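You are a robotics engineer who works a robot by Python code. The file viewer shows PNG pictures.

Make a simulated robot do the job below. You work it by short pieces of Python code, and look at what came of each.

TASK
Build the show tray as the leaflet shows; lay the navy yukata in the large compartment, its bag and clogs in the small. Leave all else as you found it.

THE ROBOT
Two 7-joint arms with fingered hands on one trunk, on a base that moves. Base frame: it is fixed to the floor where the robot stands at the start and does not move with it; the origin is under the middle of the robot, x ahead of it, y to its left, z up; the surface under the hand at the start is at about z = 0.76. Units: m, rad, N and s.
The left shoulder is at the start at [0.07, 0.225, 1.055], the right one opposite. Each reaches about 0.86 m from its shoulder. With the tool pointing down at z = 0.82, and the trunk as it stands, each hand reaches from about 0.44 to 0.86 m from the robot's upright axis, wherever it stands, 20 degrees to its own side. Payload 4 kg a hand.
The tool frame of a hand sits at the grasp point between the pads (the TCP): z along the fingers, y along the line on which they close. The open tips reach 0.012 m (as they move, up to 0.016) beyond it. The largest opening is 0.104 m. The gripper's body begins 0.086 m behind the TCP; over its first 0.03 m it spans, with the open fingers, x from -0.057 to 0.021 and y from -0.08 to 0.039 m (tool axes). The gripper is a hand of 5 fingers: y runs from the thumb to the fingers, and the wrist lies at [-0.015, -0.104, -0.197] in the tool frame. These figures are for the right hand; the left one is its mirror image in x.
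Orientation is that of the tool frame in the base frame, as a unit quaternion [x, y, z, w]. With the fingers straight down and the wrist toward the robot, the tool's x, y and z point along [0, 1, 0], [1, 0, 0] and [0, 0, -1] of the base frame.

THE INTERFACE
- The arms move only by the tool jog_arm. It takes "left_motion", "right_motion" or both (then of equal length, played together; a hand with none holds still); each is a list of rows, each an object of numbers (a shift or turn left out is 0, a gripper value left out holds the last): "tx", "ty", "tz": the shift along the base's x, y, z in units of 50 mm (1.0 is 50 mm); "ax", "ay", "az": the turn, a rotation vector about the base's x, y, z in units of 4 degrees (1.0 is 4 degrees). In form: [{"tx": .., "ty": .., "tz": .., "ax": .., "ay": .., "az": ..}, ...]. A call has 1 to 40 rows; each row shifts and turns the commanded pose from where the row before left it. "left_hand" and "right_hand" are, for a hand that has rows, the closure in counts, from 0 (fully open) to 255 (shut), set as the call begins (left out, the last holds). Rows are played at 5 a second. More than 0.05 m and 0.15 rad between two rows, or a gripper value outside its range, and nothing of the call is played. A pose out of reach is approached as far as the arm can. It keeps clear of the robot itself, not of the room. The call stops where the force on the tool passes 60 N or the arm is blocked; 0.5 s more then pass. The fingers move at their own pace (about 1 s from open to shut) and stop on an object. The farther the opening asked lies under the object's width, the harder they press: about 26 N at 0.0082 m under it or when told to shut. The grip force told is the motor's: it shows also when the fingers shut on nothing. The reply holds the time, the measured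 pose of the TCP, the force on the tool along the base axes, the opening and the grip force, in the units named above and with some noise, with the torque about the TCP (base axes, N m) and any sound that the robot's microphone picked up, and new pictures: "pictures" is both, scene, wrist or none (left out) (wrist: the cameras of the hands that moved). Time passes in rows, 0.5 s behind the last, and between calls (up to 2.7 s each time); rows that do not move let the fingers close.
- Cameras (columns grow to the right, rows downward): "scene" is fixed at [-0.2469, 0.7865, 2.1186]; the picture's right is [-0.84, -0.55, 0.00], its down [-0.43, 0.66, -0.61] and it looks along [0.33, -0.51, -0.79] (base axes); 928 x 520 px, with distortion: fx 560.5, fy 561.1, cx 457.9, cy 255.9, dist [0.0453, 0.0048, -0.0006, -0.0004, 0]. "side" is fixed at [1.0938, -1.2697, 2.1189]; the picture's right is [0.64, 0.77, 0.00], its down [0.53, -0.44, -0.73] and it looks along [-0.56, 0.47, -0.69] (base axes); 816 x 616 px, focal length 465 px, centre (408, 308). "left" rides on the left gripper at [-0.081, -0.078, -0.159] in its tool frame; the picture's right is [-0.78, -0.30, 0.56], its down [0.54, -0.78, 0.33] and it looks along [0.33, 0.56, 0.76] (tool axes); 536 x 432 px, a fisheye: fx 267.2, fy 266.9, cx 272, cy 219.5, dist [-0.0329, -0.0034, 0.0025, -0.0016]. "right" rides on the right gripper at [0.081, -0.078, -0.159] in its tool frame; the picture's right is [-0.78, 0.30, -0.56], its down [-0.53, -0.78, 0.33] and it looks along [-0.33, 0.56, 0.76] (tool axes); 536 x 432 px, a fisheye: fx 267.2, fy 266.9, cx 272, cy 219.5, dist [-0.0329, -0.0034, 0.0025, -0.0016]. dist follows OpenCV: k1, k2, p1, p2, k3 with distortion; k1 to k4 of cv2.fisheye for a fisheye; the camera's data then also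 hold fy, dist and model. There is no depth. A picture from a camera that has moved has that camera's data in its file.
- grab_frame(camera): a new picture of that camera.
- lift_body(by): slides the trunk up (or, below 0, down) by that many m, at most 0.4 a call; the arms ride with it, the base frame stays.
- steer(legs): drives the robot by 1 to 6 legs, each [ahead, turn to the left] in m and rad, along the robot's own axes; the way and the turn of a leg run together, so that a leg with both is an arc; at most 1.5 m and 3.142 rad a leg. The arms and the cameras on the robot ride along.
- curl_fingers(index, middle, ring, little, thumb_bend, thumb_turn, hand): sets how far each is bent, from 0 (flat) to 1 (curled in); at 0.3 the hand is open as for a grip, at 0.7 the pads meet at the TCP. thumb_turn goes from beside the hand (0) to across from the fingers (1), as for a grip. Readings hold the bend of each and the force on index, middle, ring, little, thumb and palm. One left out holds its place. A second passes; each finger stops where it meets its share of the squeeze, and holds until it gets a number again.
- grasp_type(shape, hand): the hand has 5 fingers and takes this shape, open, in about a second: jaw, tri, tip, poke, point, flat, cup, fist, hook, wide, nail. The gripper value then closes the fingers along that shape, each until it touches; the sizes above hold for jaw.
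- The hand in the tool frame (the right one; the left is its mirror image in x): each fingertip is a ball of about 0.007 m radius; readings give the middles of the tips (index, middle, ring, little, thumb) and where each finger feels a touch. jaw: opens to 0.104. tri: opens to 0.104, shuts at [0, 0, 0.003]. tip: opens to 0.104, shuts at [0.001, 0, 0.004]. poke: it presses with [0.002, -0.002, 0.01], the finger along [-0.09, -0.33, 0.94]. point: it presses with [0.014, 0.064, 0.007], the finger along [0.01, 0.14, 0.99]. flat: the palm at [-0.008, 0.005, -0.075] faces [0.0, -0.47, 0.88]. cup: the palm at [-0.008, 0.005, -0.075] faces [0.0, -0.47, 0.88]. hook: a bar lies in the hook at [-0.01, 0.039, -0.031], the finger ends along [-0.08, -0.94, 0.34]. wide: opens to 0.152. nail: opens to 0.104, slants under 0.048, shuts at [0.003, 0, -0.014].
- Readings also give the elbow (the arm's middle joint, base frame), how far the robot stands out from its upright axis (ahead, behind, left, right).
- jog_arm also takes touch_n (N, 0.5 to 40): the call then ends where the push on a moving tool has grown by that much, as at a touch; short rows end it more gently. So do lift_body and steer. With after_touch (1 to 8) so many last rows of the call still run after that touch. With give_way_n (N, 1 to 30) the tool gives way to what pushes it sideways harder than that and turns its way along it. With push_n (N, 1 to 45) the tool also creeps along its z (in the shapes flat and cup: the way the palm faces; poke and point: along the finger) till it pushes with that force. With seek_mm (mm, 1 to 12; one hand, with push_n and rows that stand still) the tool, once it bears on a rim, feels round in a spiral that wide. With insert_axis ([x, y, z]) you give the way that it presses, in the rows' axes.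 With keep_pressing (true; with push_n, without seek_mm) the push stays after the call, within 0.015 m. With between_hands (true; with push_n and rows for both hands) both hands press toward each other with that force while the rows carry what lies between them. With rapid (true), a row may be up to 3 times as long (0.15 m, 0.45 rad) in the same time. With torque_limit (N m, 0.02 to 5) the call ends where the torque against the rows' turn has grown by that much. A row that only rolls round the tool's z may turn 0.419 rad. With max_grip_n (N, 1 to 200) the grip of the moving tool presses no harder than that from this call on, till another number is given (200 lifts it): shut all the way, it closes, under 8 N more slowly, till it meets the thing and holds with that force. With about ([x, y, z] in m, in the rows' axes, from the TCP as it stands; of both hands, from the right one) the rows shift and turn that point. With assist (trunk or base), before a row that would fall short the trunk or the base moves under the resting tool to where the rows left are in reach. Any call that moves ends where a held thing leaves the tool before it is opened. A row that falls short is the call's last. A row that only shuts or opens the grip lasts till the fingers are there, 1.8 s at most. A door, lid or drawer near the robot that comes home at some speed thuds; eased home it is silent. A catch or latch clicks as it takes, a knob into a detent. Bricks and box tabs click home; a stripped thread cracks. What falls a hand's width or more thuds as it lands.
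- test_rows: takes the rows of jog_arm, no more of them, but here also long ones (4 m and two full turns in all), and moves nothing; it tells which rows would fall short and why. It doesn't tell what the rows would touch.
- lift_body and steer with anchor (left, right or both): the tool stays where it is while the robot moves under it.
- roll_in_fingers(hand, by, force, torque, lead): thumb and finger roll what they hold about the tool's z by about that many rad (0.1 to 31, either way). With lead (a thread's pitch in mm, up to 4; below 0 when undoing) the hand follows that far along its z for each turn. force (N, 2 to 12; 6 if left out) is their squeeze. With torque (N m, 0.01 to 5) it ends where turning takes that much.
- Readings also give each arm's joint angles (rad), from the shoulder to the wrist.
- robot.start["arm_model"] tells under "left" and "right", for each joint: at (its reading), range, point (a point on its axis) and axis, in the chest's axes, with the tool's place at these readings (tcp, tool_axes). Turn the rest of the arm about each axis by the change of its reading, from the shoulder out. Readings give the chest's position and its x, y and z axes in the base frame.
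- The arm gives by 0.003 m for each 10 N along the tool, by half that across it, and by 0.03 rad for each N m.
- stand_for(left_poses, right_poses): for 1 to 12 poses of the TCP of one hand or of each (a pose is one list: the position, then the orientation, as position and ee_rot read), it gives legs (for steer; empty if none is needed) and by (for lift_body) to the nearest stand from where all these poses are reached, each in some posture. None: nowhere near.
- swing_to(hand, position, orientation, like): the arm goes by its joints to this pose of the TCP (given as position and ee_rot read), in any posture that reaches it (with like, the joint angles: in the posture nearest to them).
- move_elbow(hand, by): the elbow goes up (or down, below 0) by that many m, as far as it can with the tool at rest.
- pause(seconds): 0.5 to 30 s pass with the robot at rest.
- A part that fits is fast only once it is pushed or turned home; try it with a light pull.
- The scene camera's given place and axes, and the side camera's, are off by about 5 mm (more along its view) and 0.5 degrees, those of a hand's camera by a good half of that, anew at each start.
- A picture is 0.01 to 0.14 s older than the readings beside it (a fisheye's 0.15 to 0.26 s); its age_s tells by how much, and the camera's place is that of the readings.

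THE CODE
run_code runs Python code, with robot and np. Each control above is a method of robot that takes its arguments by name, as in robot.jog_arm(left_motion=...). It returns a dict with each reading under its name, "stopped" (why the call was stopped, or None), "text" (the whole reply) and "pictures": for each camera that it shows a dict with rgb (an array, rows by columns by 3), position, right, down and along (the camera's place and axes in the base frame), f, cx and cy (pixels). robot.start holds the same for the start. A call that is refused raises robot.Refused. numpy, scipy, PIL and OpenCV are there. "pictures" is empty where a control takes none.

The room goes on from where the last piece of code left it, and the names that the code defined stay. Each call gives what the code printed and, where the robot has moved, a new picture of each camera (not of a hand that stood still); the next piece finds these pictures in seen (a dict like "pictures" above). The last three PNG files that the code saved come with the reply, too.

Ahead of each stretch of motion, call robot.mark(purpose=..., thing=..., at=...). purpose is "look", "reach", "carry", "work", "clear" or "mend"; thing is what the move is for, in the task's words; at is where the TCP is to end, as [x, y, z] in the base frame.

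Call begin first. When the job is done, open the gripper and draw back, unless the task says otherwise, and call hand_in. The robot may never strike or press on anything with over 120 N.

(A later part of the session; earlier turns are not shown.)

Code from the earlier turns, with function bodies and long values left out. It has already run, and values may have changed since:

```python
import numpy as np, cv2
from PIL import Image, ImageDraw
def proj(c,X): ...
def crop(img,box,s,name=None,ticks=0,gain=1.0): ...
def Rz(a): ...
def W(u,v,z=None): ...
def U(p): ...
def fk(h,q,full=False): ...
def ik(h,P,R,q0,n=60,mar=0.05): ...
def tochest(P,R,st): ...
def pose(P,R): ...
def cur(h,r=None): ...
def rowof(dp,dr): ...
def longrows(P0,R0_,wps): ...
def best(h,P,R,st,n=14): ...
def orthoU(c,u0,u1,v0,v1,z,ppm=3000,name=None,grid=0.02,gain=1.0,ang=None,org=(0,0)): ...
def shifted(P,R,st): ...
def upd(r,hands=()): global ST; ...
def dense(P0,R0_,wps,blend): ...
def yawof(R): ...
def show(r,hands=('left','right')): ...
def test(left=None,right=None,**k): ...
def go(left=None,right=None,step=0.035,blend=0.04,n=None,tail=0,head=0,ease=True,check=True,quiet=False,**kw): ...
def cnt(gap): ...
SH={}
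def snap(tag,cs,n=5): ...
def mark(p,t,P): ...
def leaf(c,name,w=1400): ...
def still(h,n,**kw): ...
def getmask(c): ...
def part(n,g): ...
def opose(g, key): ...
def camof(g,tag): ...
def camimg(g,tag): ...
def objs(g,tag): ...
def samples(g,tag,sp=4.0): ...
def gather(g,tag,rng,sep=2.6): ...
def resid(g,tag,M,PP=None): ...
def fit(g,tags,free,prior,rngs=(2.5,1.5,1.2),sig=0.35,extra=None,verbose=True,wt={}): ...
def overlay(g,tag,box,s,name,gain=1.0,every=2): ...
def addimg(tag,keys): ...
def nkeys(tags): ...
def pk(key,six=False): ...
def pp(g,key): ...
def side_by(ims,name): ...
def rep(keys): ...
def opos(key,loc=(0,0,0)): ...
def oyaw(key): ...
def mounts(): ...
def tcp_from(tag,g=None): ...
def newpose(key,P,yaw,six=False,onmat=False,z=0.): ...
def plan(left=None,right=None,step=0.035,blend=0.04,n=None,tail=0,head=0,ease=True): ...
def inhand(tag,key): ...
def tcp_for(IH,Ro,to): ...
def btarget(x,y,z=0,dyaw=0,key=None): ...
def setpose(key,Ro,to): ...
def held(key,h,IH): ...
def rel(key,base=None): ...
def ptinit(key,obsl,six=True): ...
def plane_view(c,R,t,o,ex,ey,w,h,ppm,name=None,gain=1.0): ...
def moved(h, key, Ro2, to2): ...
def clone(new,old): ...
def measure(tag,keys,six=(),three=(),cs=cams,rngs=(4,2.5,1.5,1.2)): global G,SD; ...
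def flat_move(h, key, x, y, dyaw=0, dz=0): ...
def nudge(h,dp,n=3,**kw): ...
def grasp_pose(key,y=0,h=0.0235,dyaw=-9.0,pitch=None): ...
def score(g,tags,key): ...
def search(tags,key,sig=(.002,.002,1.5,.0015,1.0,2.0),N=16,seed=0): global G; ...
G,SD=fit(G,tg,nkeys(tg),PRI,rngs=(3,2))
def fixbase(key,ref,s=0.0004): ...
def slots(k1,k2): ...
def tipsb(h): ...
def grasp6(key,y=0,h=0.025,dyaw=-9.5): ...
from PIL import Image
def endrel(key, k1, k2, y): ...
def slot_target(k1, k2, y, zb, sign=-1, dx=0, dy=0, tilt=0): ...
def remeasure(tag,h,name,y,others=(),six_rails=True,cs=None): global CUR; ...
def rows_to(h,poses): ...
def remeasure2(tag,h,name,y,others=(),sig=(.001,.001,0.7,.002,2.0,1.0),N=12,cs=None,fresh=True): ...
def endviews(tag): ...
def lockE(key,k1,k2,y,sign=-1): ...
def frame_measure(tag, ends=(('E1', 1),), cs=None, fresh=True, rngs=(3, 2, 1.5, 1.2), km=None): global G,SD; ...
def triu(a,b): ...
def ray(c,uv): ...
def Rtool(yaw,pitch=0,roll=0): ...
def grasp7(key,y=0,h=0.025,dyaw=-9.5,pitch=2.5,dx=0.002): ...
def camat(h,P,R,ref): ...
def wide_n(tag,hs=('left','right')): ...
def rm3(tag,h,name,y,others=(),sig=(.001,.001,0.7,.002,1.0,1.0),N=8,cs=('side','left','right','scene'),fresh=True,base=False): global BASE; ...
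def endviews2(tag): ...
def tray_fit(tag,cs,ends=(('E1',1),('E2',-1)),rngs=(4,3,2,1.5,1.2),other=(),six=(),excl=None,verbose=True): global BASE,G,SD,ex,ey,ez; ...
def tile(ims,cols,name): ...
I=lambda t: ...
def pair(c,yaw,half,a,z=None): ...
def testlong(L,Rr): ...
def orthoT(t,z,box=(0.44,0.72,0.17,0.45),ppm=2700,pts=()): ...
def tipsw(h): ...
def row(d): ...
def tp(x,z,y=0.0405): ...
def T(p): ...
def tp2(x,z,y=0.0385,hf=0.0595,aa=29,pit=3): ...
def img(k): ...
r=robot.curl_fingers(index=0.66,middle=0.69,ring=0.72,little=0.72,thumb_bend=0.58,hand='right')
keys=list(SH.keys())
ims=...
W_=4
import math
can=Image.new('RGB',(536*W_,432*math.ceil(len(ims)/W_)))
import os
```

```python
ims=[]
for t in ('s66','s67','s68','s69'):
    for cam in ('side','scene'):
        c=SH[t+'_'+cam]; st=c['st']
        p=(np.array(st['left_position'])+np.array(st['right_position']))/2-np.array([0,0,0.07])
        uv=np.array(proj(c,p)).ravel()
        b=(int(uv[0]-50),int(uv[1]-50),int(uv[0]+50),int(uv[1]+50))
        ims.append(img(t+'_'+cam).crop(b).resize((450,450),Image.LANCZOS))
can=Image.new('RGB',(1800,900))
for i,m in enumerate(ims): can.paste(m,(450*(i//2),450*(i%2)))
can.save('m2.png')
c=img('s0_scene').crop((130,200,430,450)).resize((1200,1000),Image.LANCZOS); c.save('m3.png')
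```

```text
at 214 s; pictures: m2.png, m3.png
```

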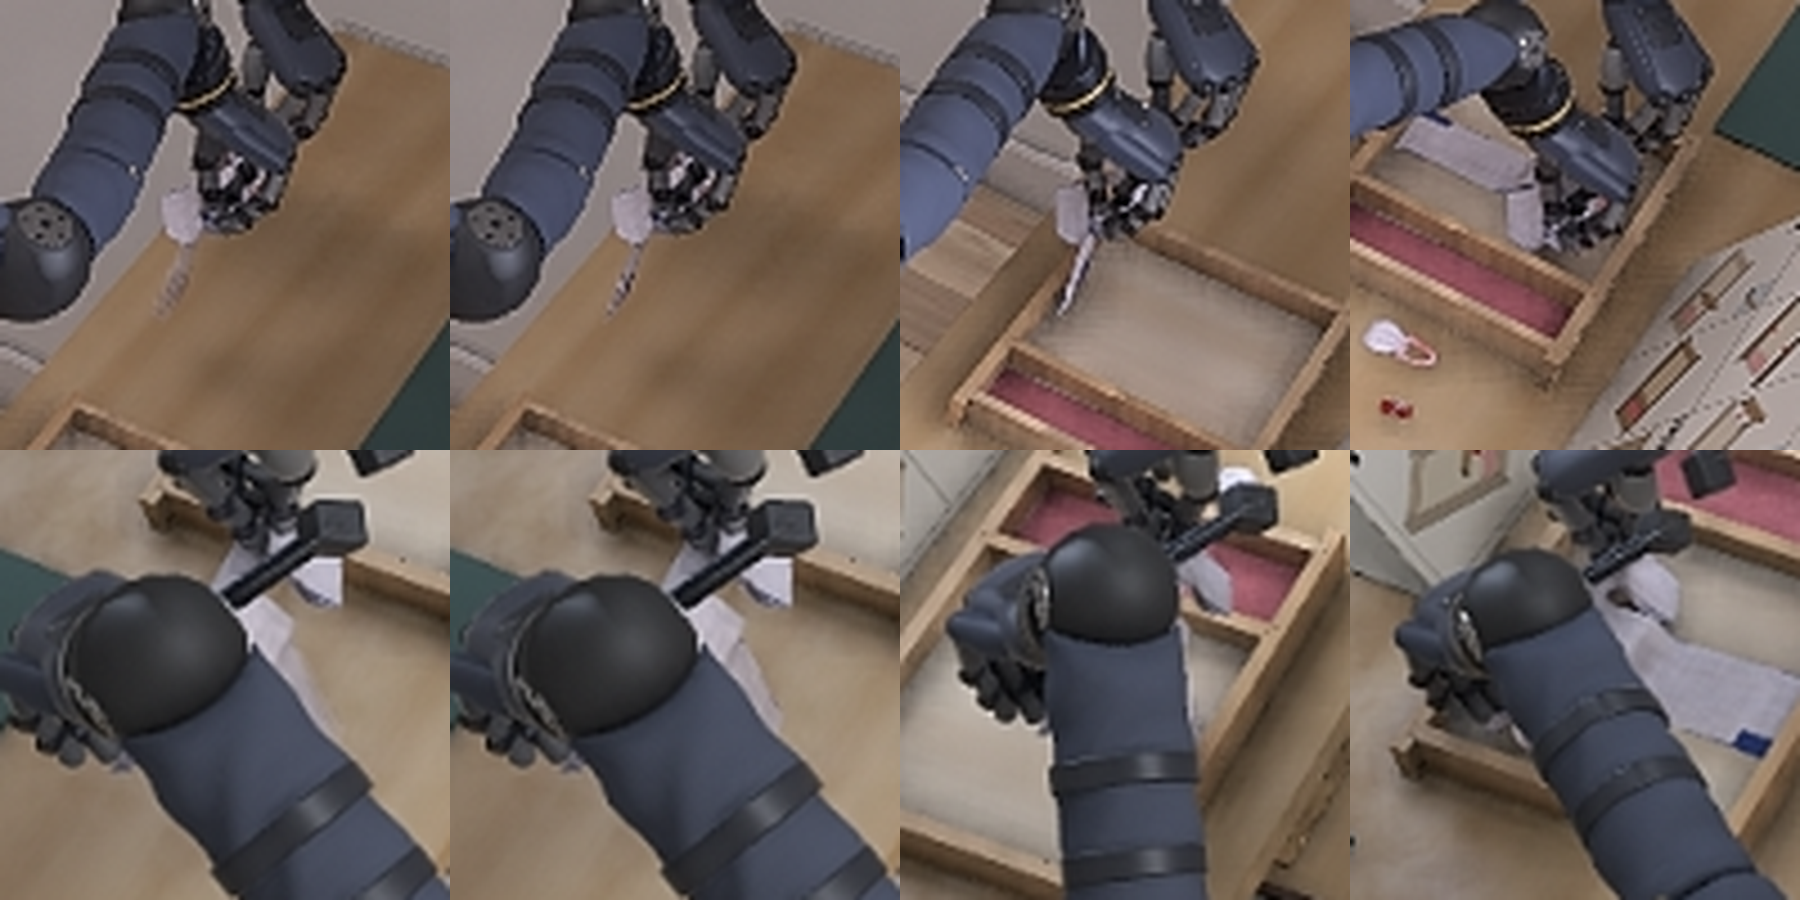

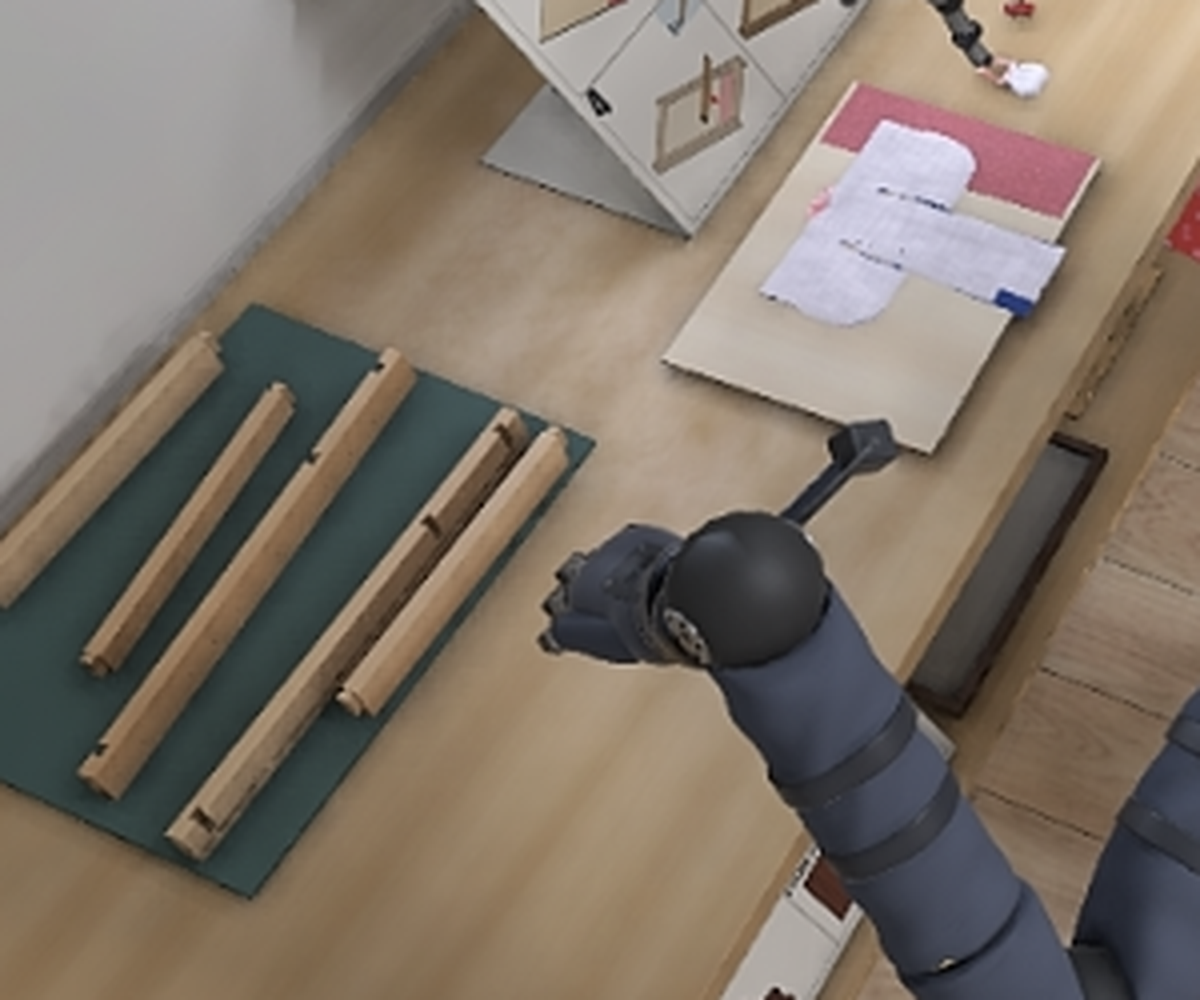

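```python
sk=[k for k in SH if k.endswith('_side')]; ck=[k for k in SH if k.endswith('_scene')]
avs=np.median(np.stack([np.asarray(SH[k]['rgb']).astype(np.float32) for k in sk]),0)
avc=np.median(np.stack([np.asarray(SH[k]['rgb']).astype(np.float32) for k in ck]),0)
A=Image.fromarray(avs.clip(0,255).astype(np.uint8)); B=Image.fromarray(avc.clip(0,255).astype(np.uint8))
A.crop((0,250,220,440)).resize((1540,1330),Image.BICUBIC).save('m1.png')
B.crop((720,60,928,220)).resize((1664,1280),Image.BICUBIC).save('m2.png')
A.crop((210,410,380,590)).resize((1360,1440),Image.BICUBIC).save('m3.png')
```

```text
at 214 s; pictures: m1.png, m2.png, m3.png
```

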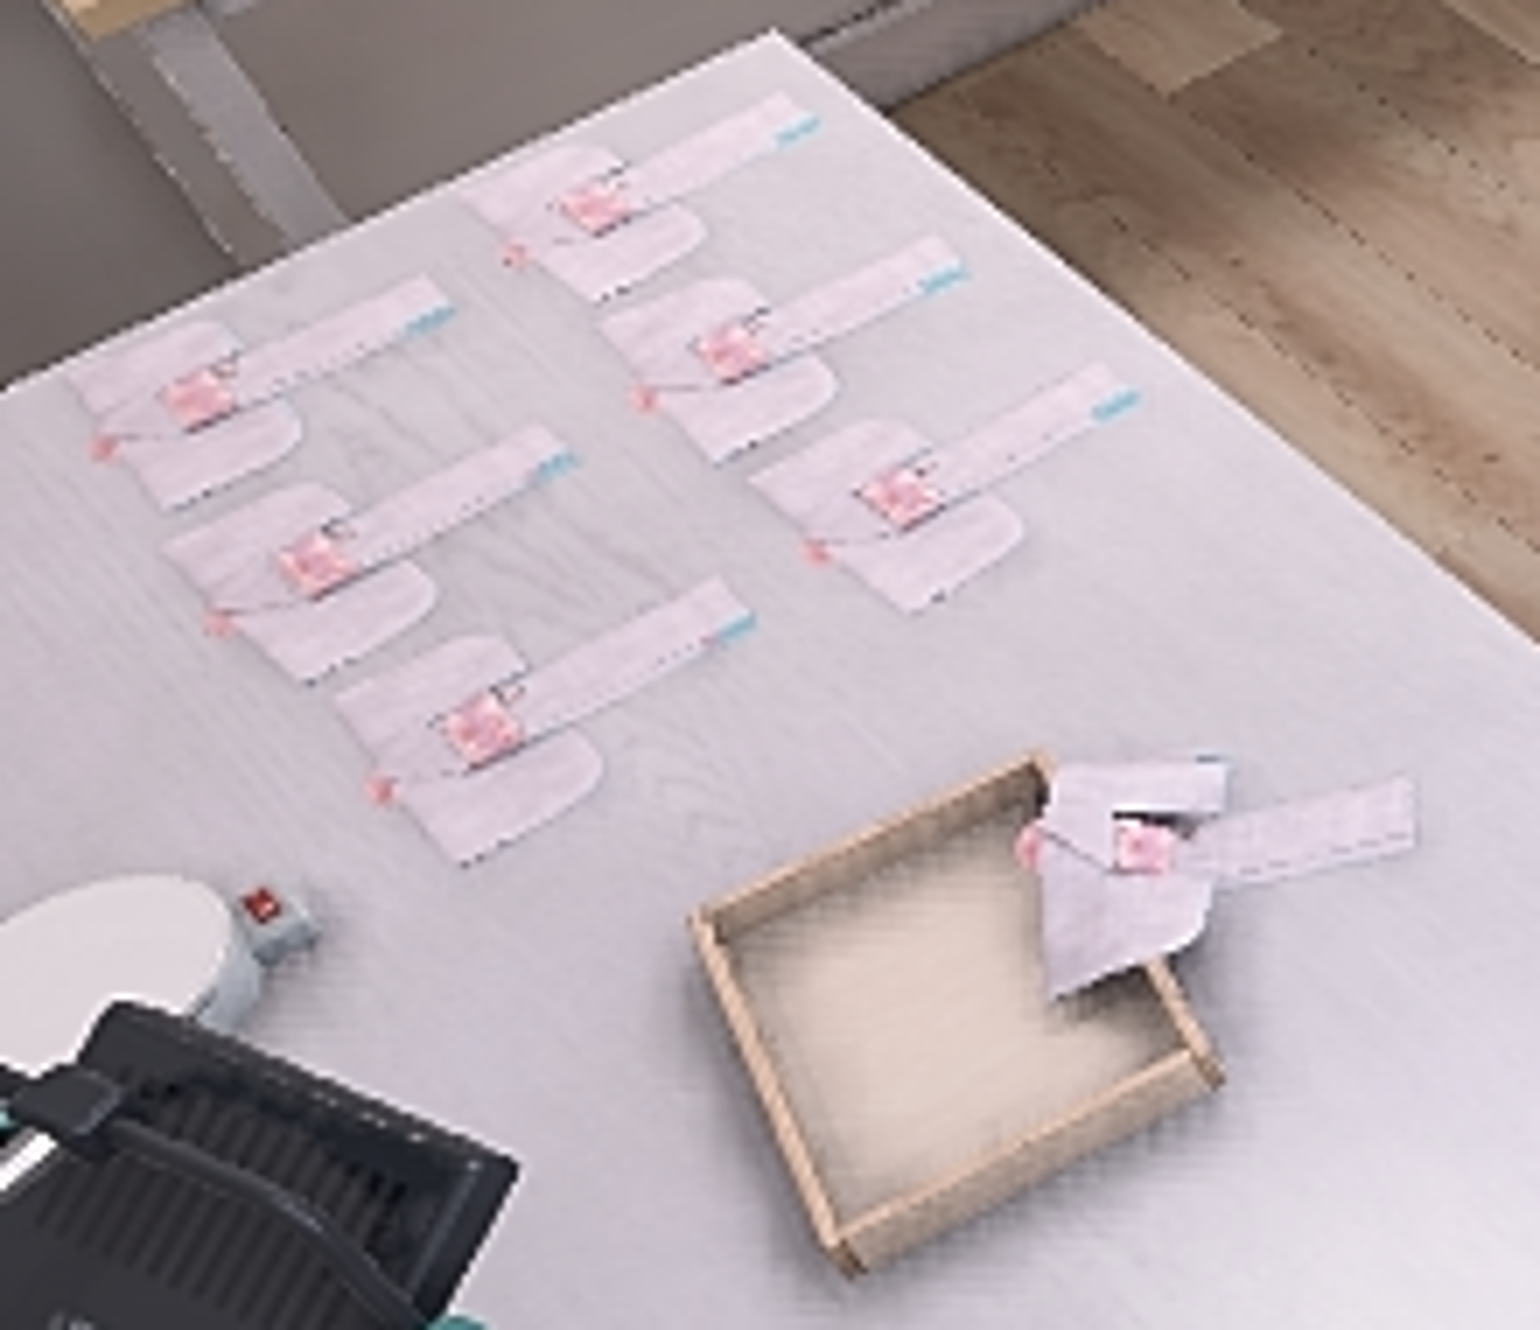

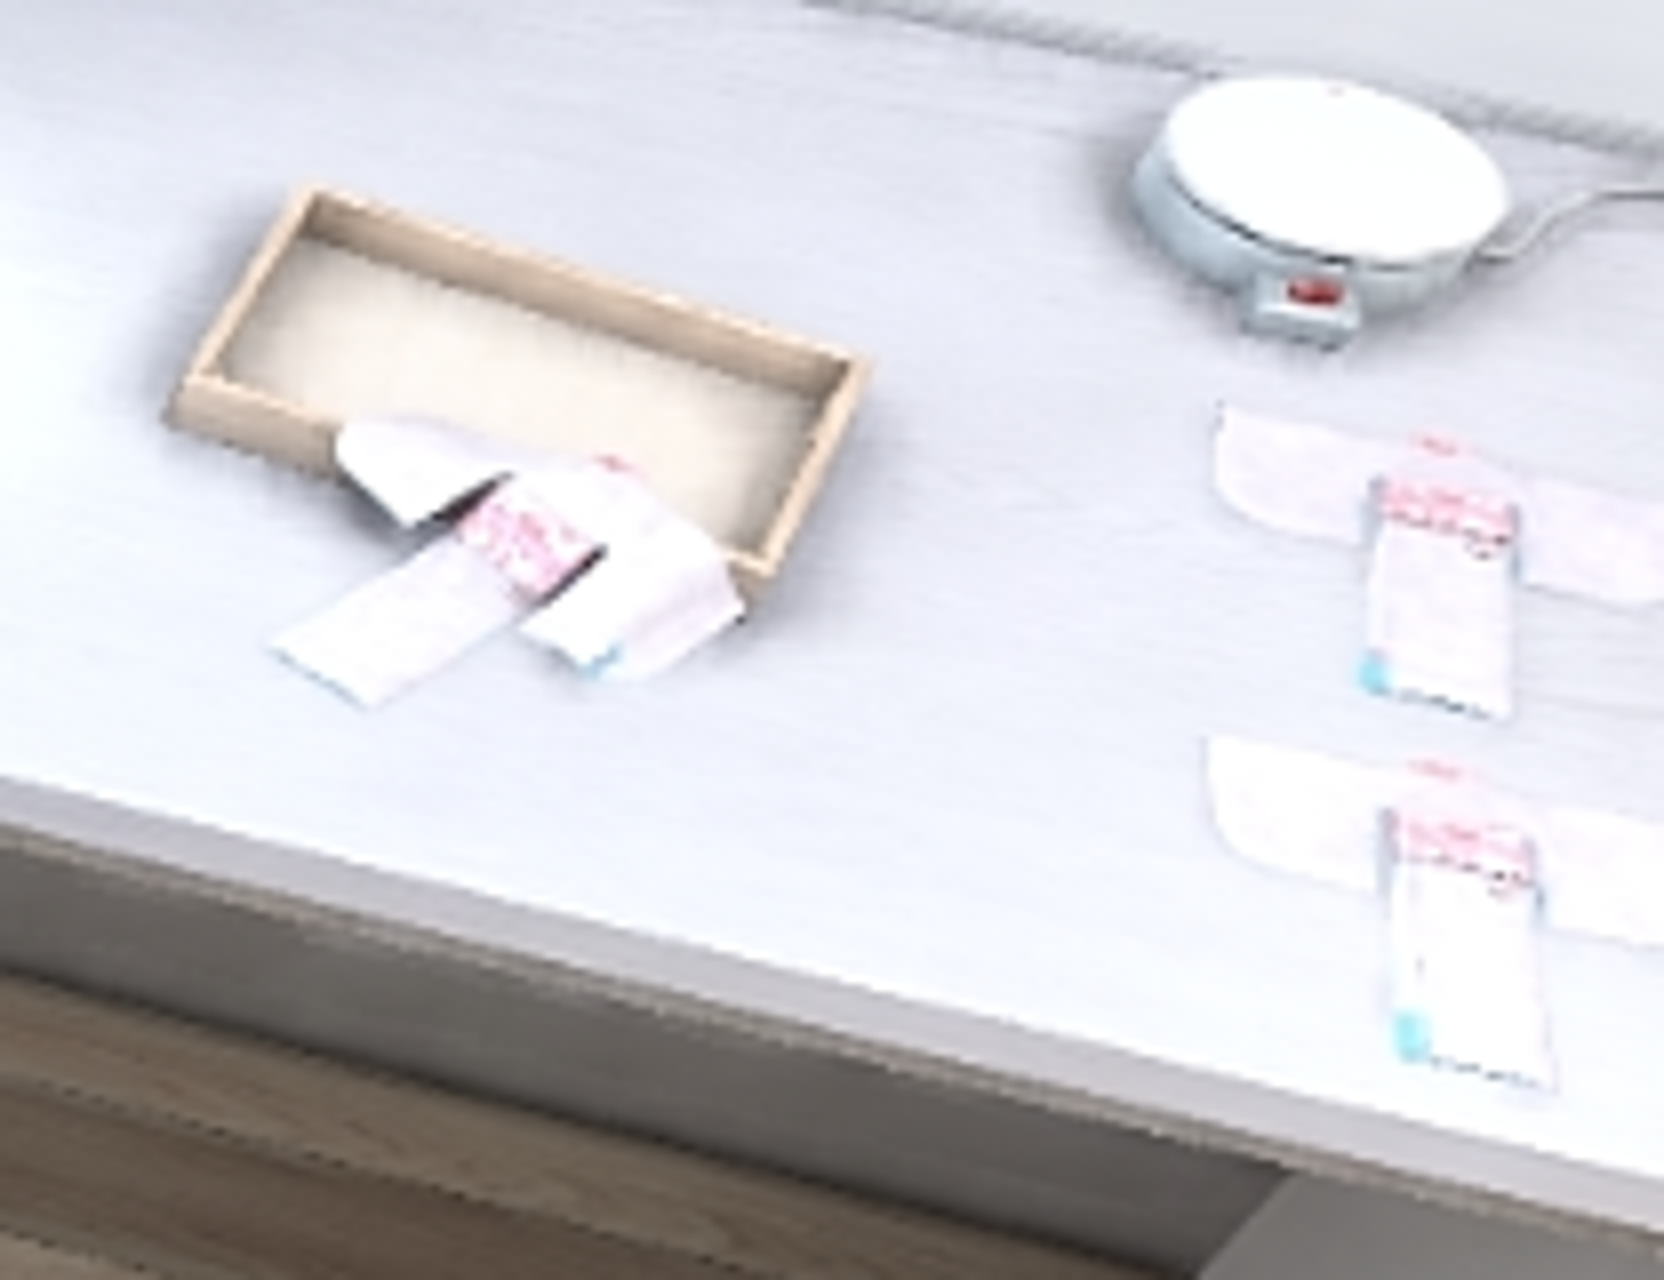

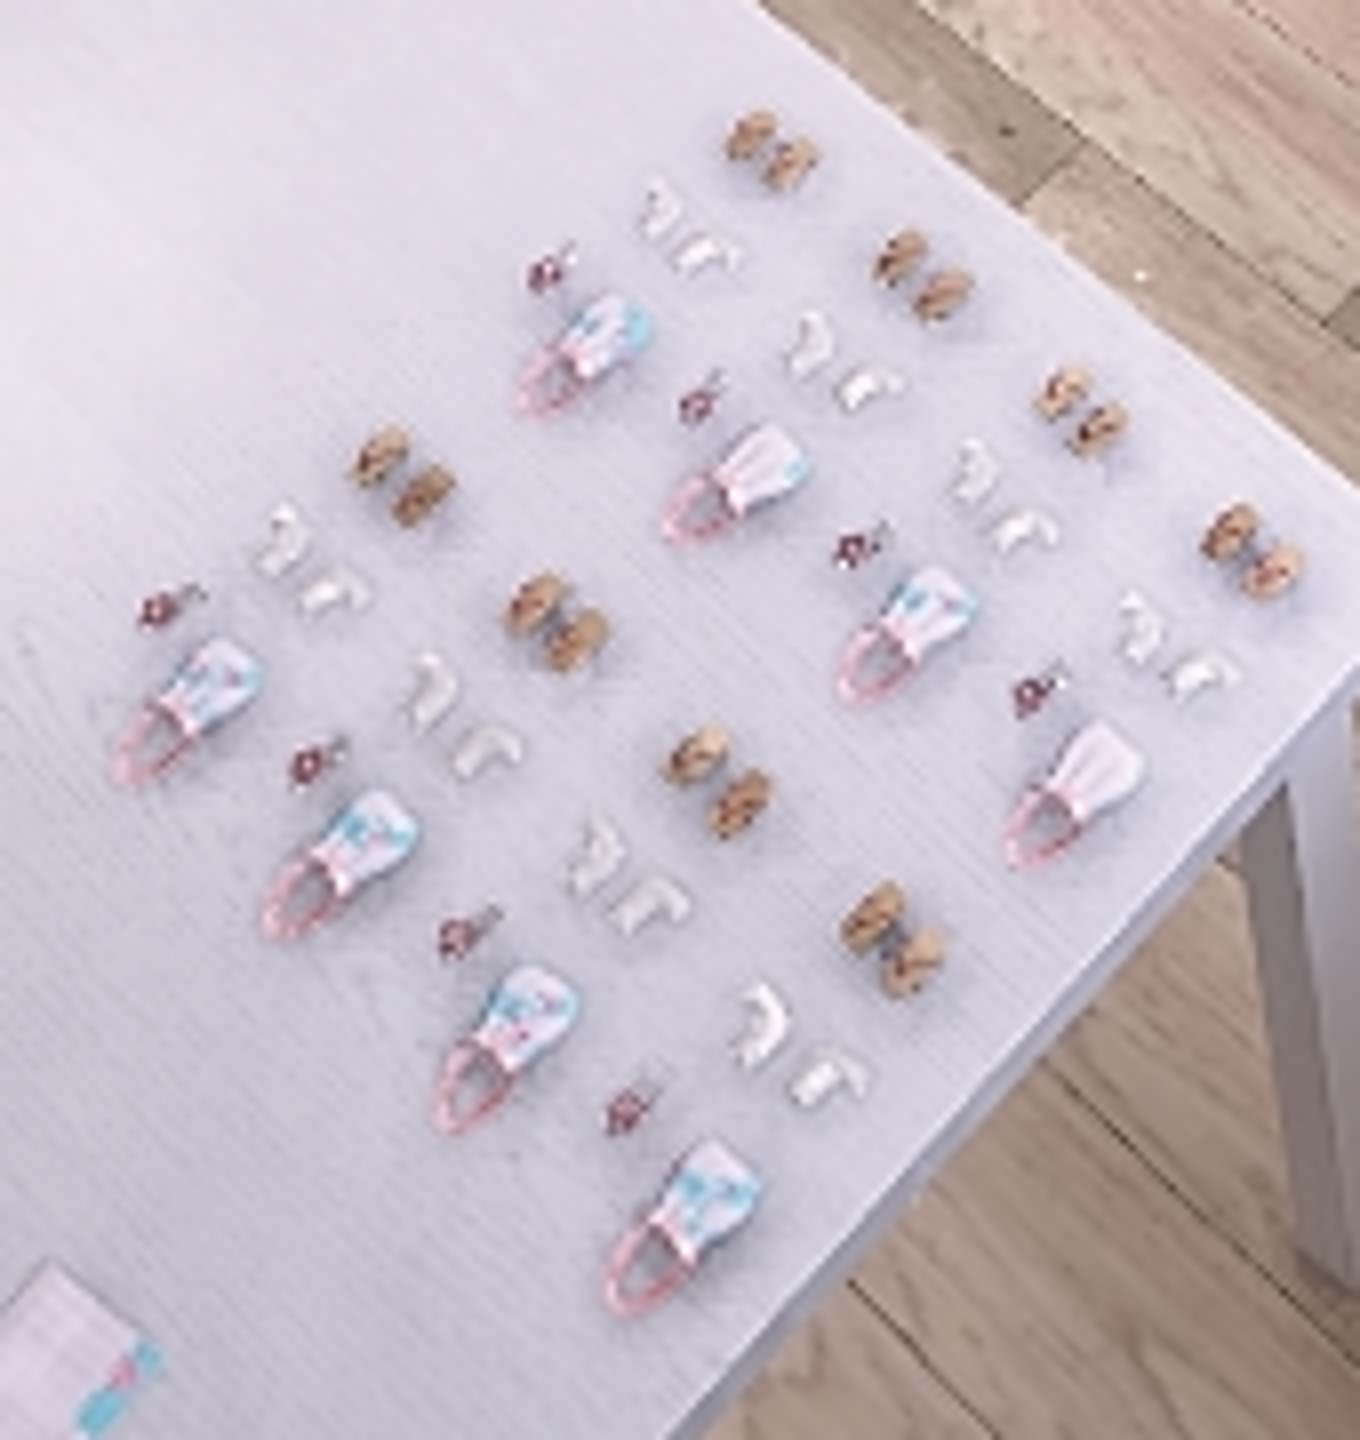

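```python
def cget(k):
    try: return camimg(G,k)
    except Exception as e:
        return SH[k]
pb=W(0.585,-0.195,0.766); pc=W(0.617,-0.262,0.766)
cand=[]
for k in SH:
    if k.split('_')[1] in('left','right'):
        c=SH[k]; d=np.linalg.norm(np.asarray(c['position'])-pb)
        uv=np.array(proj(c,pb)).ravel(); uc=np.array(proj(c,pc)).ravel()
        fr=(pb-np.asarray(c['position']))@np.asarray(c['along'])
        if fr>0 and np.hypot(uv[0]-272,uv[1]-219)<260 and 10<uv[1]<425: cand.append((d,k,uv,uc))
cand.sort(key=lambda x:x[0])
for d,k,uv,uc in cand[:24]: print(k,round(d,3),uv.round(),uc.round(), k in G.get('cams',{}) if isinstance(G,dict) else '')
can=Image.new('RGB',(1800,1200))
for i,(d,k,uv,uc) in enumerate(cand[:24]):
    m=img(k).crop((int(uv[0]-60),int(uv[1]-60),int(uv[0]+60),int(uv[1]+60))).resize((300,300),Image.LANCZOS)
    ImageDraw.Draw(m).text((3,3),k,fill=(0,0,255)); can.paste(m,(300*(i%6),300*(i//6)))
can.save('m1.png')
```

```text
s3_left 0.21 [483. 162.] [503.  98.] False
s2_left 0.221 [483. 171.] [503. 108.] False
s51_left 0.231 [278. 222.] [232. 199.] False
s50_left 0.235 [277. 225.] [232. 202.] False
s4_left 0.248 [496. 166.] [512. 109.] False
s49_left 0.248 [286. 227.] [242. 205.] False
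s48_left 0.25 [287. 229.] [243. 206.] False
s47_left 0.258 [296. 234.] [251. 211.] False
s46_left 0.272 [296. 243.] [249. 229.] False
s41_right 0.281 [354. 378.] [385. 402.] False
s42_right 0.281 [354. 378.] [385. 402.] False
s40_right 0.281 [354. 378.] [385. 402.] False
s37_right 0.282 [355. 379.] [385. 402.] False
s38_right 0.282 [355. 379.] [385. 402.] False
s26_right 0.282 [355. 377.] [386. 401.] False
s23_right 0.282 [355. 377.] [386. 401.] False
s22_right 0.282 [355. 377.] [386. 401.] False
s25_right 0.282 [355. 377.] [386. 401.] False
s24_right 0.282 [355. 377.] [386. 401.] False
s30_right 0.282 [355. 377.] [386. 401.] False
s32_right 0.282 [355. 377.] [386. 401.] False
s31_right 0.282 [355. 377.] [386. 401.] False
s34_right 0.282 [355. 377.] [386. 401.] False
s35_right 0.282 [355. 377.] [386. 401.] False
at 214 s; pictures: m1.png
```

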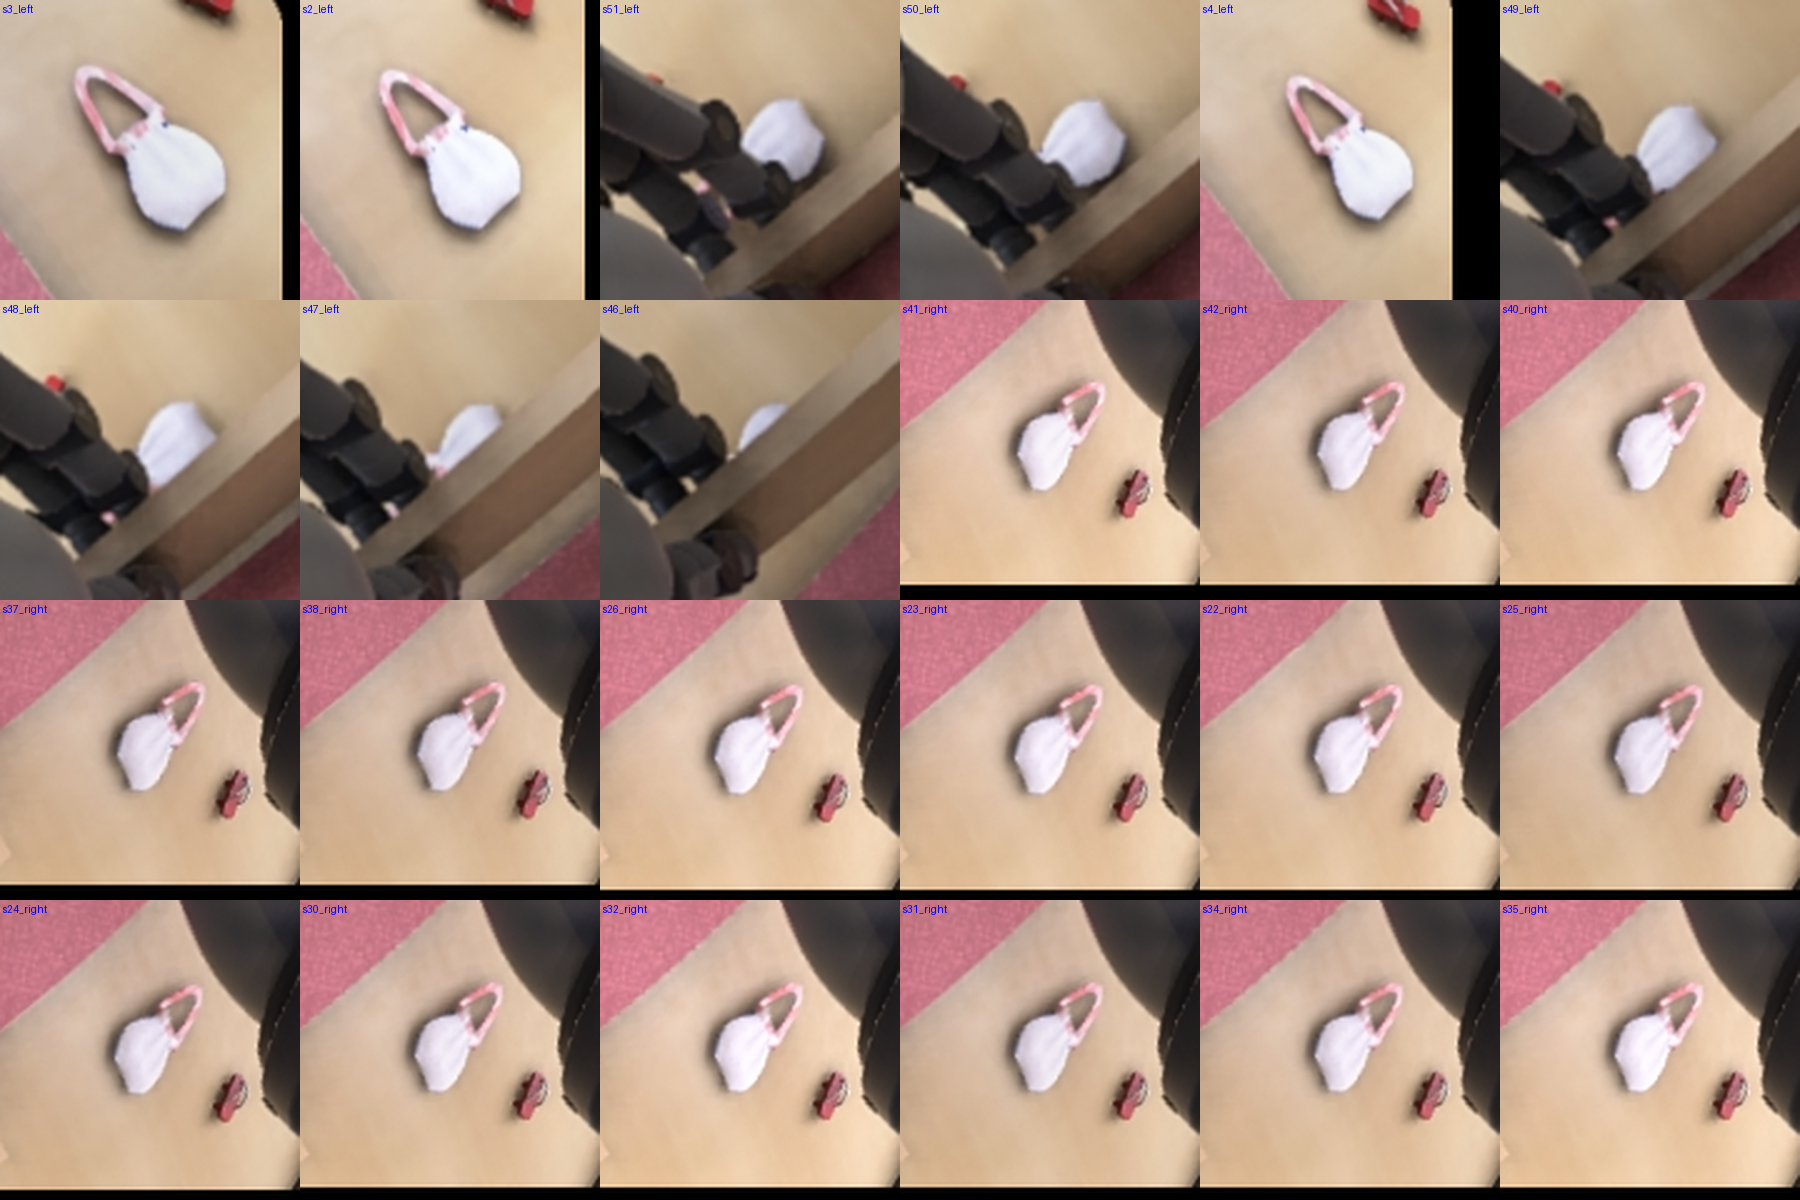

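```python
print(type(G), list(G.keys())[:10] if isinstance(G,dict) else None)
ok=[]
for d,k,uv,uc in cand:
    try: camimg(G,k); ok.append(k)
    except Exception as e: pass
print(ok)
use=[k for k in ['s3_left','s4_left','s41_right','s43_right','s52_right','s63_right','s54_left','s62_left','s58_left','s68_right'] ]
ims=[]
for k in use:
    c=cget(k); m=orthoU(c,0.54,0.65,-0.29,-0.16,0.766,3400,None,0.02); ImageDraw.Draw(m).text((30,20),k+(' G' if k in ok else ''),fill=(0,0,255)); ims.append(m)
w,h=ims[0].size; can=Image.new('RGB',(w*4,h*3))
for i,m in enumerate(ims): can.paste(m,(w*(i%4),h*(i//4)))
can.save('m1.png'); print(can.size)
```

```text
<class 'dict'> ['zt', 'tm', 'th', 'H', 'Ll', 'Le', 'Hd', 'se', 'sd', 'wm']
['s3_left', 's2_left', 's51_left', 's50_left', 's4_left', 's49_left', 's48_left', 's47_left', 's46_left', 's41_right', 's42_right', 's40_right', 's37_right', 's38_right', 's26_right', 's23_right', 's22_right', 's25_right', 's24_right', 's30_right', 's32_right', 's31_right', 's34_right', 's35_right', 's36_right', 's28_right', 's29_right', 's27_right', 's33_right', 's39_right', 's46_right', 's48_right', 's51_right', 's47_right', 's49_right', 's50_right', 's62_right', 's52_right', 's53_right', 's60_right', 's61_right', 's54_right', 's56_right', 's57_right', 's58_right', 's59_right', 's55_right', 's43_right', 's21_right', 's62_left', 's13_left', 's17_left', 's14_left', 's15_left', 's16_left', 's61_left', 's12_left', 's60_left', 's56_left', 's57_left', 's11_left', 's59_left', 's58_left', 's55_left', 's54_left', 's10_left', 's2_right', 's4_right', 's5_right', 's3_right', 's0_right', 's63_right', 's68_right', 's68_left', 's1_right', 's39_left', 's40_left', 's42_left', 's41_left', 's37_left', 's38_left', 's36_left', 's35_left', 's33_left', 's34_left', 's32_left',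 's31_left', 's30_left']
(1764, 1119)
at 214 s; pictures: m1.png
```

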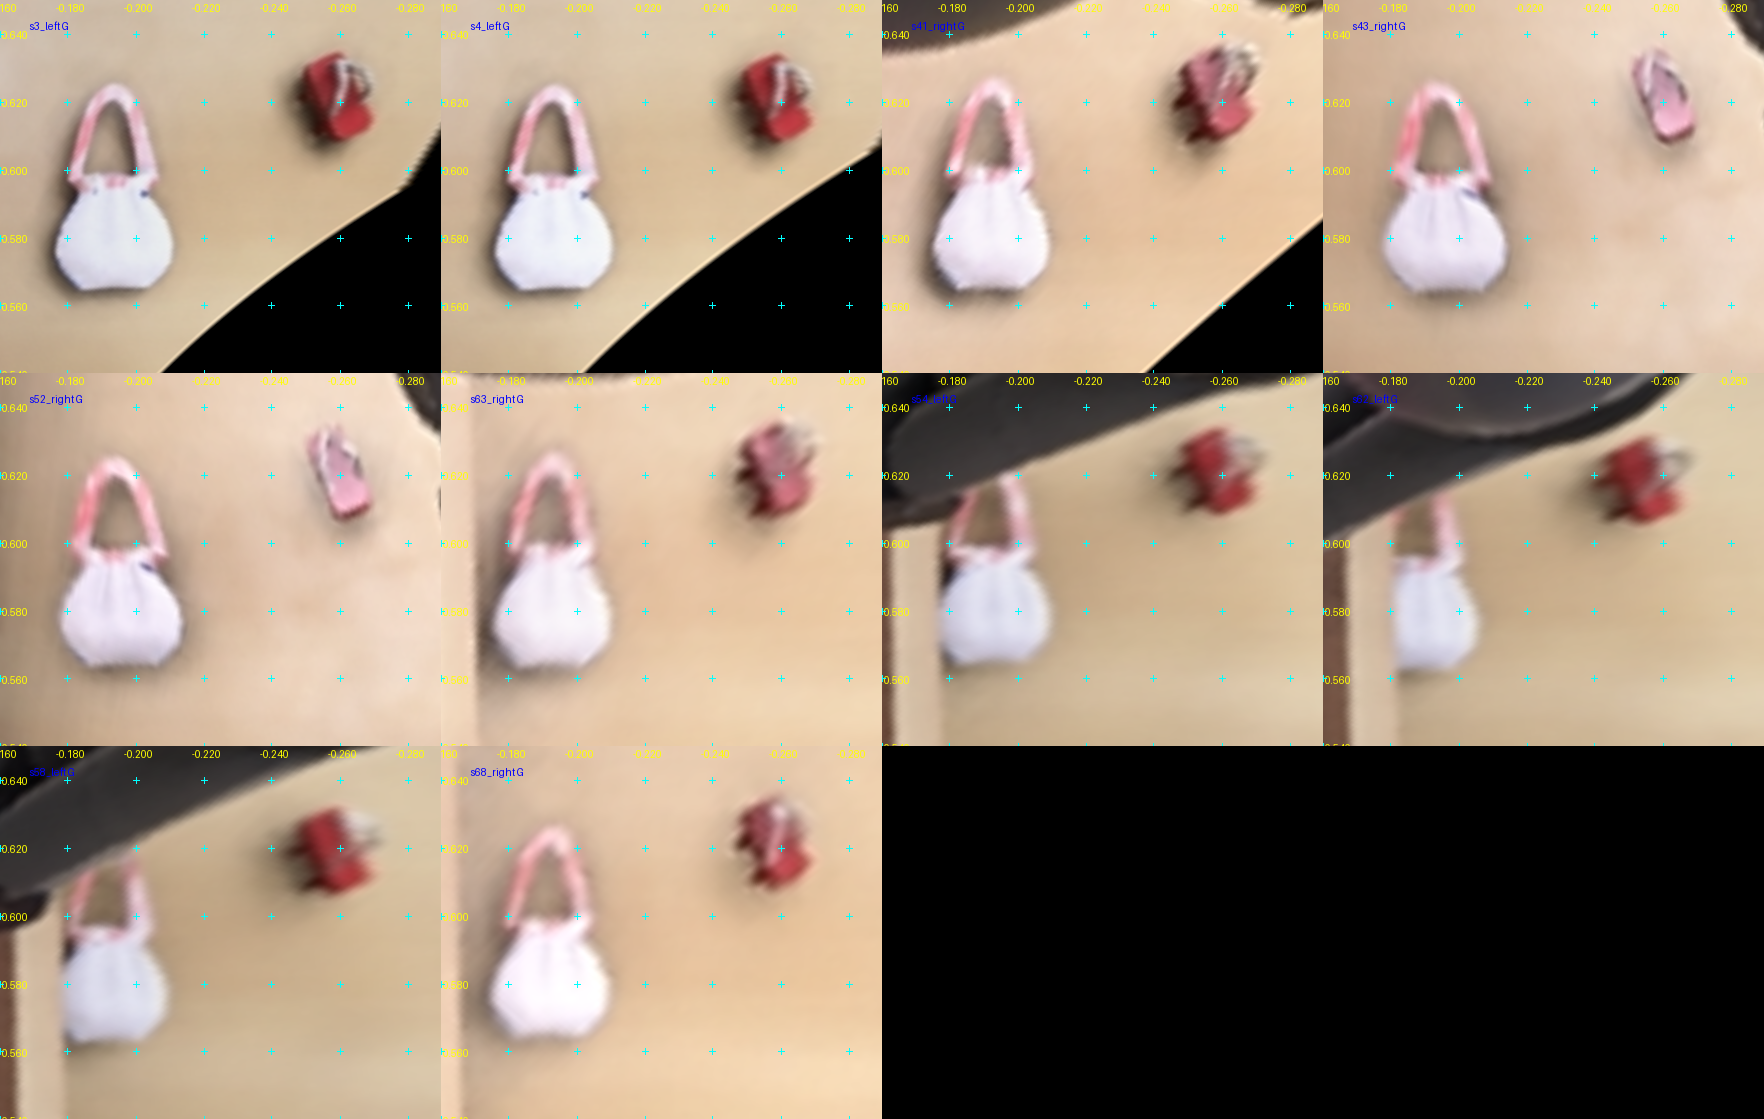

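```python
cs=dict(camimg(G,'s71_side')); 
late=[k for k in sk if int(k[1:].split('_')[0])>=44]
avs2=np.median(np.stack([np.asarray(SH[k]['rgb']).astype(np.float32) for k in late]),0).clip(0,255).astype(np.uint8)
cs['rgb']=avs2
A2=Image.fromarray(avs2)
crop(avs2,(560,380,700,520),10,'m1.png',10)
m=orthoU(cs,0.90,0.99,-0.49,-0.40,0.766,8000,None,0.01); m2=orthoU(cs,0.576,0.666,-0.305,-0.215,0.766,8000,None,0.01)
can=Image.new('RGB',(m.size[0]*2,m.size[1])); can.paste(m,(0,0)); can.paste(m2,(m.size[0],0)); can.save('m2.png')
cc=dict(camimg(G,'s71_scene')); latec=[k for k in ck if int(k[1:].split('_')[0])>=44]
avc2=np.median(np.stack([np.asarray(SH[k]['rgb']).astype(np.float32) for k in latec]),0).clip(0,255).astype(np.uint8); cc['rgb']=avc2
crop(avc2,(290,30,430,200),8,'m3.png',10)
```

```text
at 214 s; pictures: m1.png, m2.png, m3.png
```

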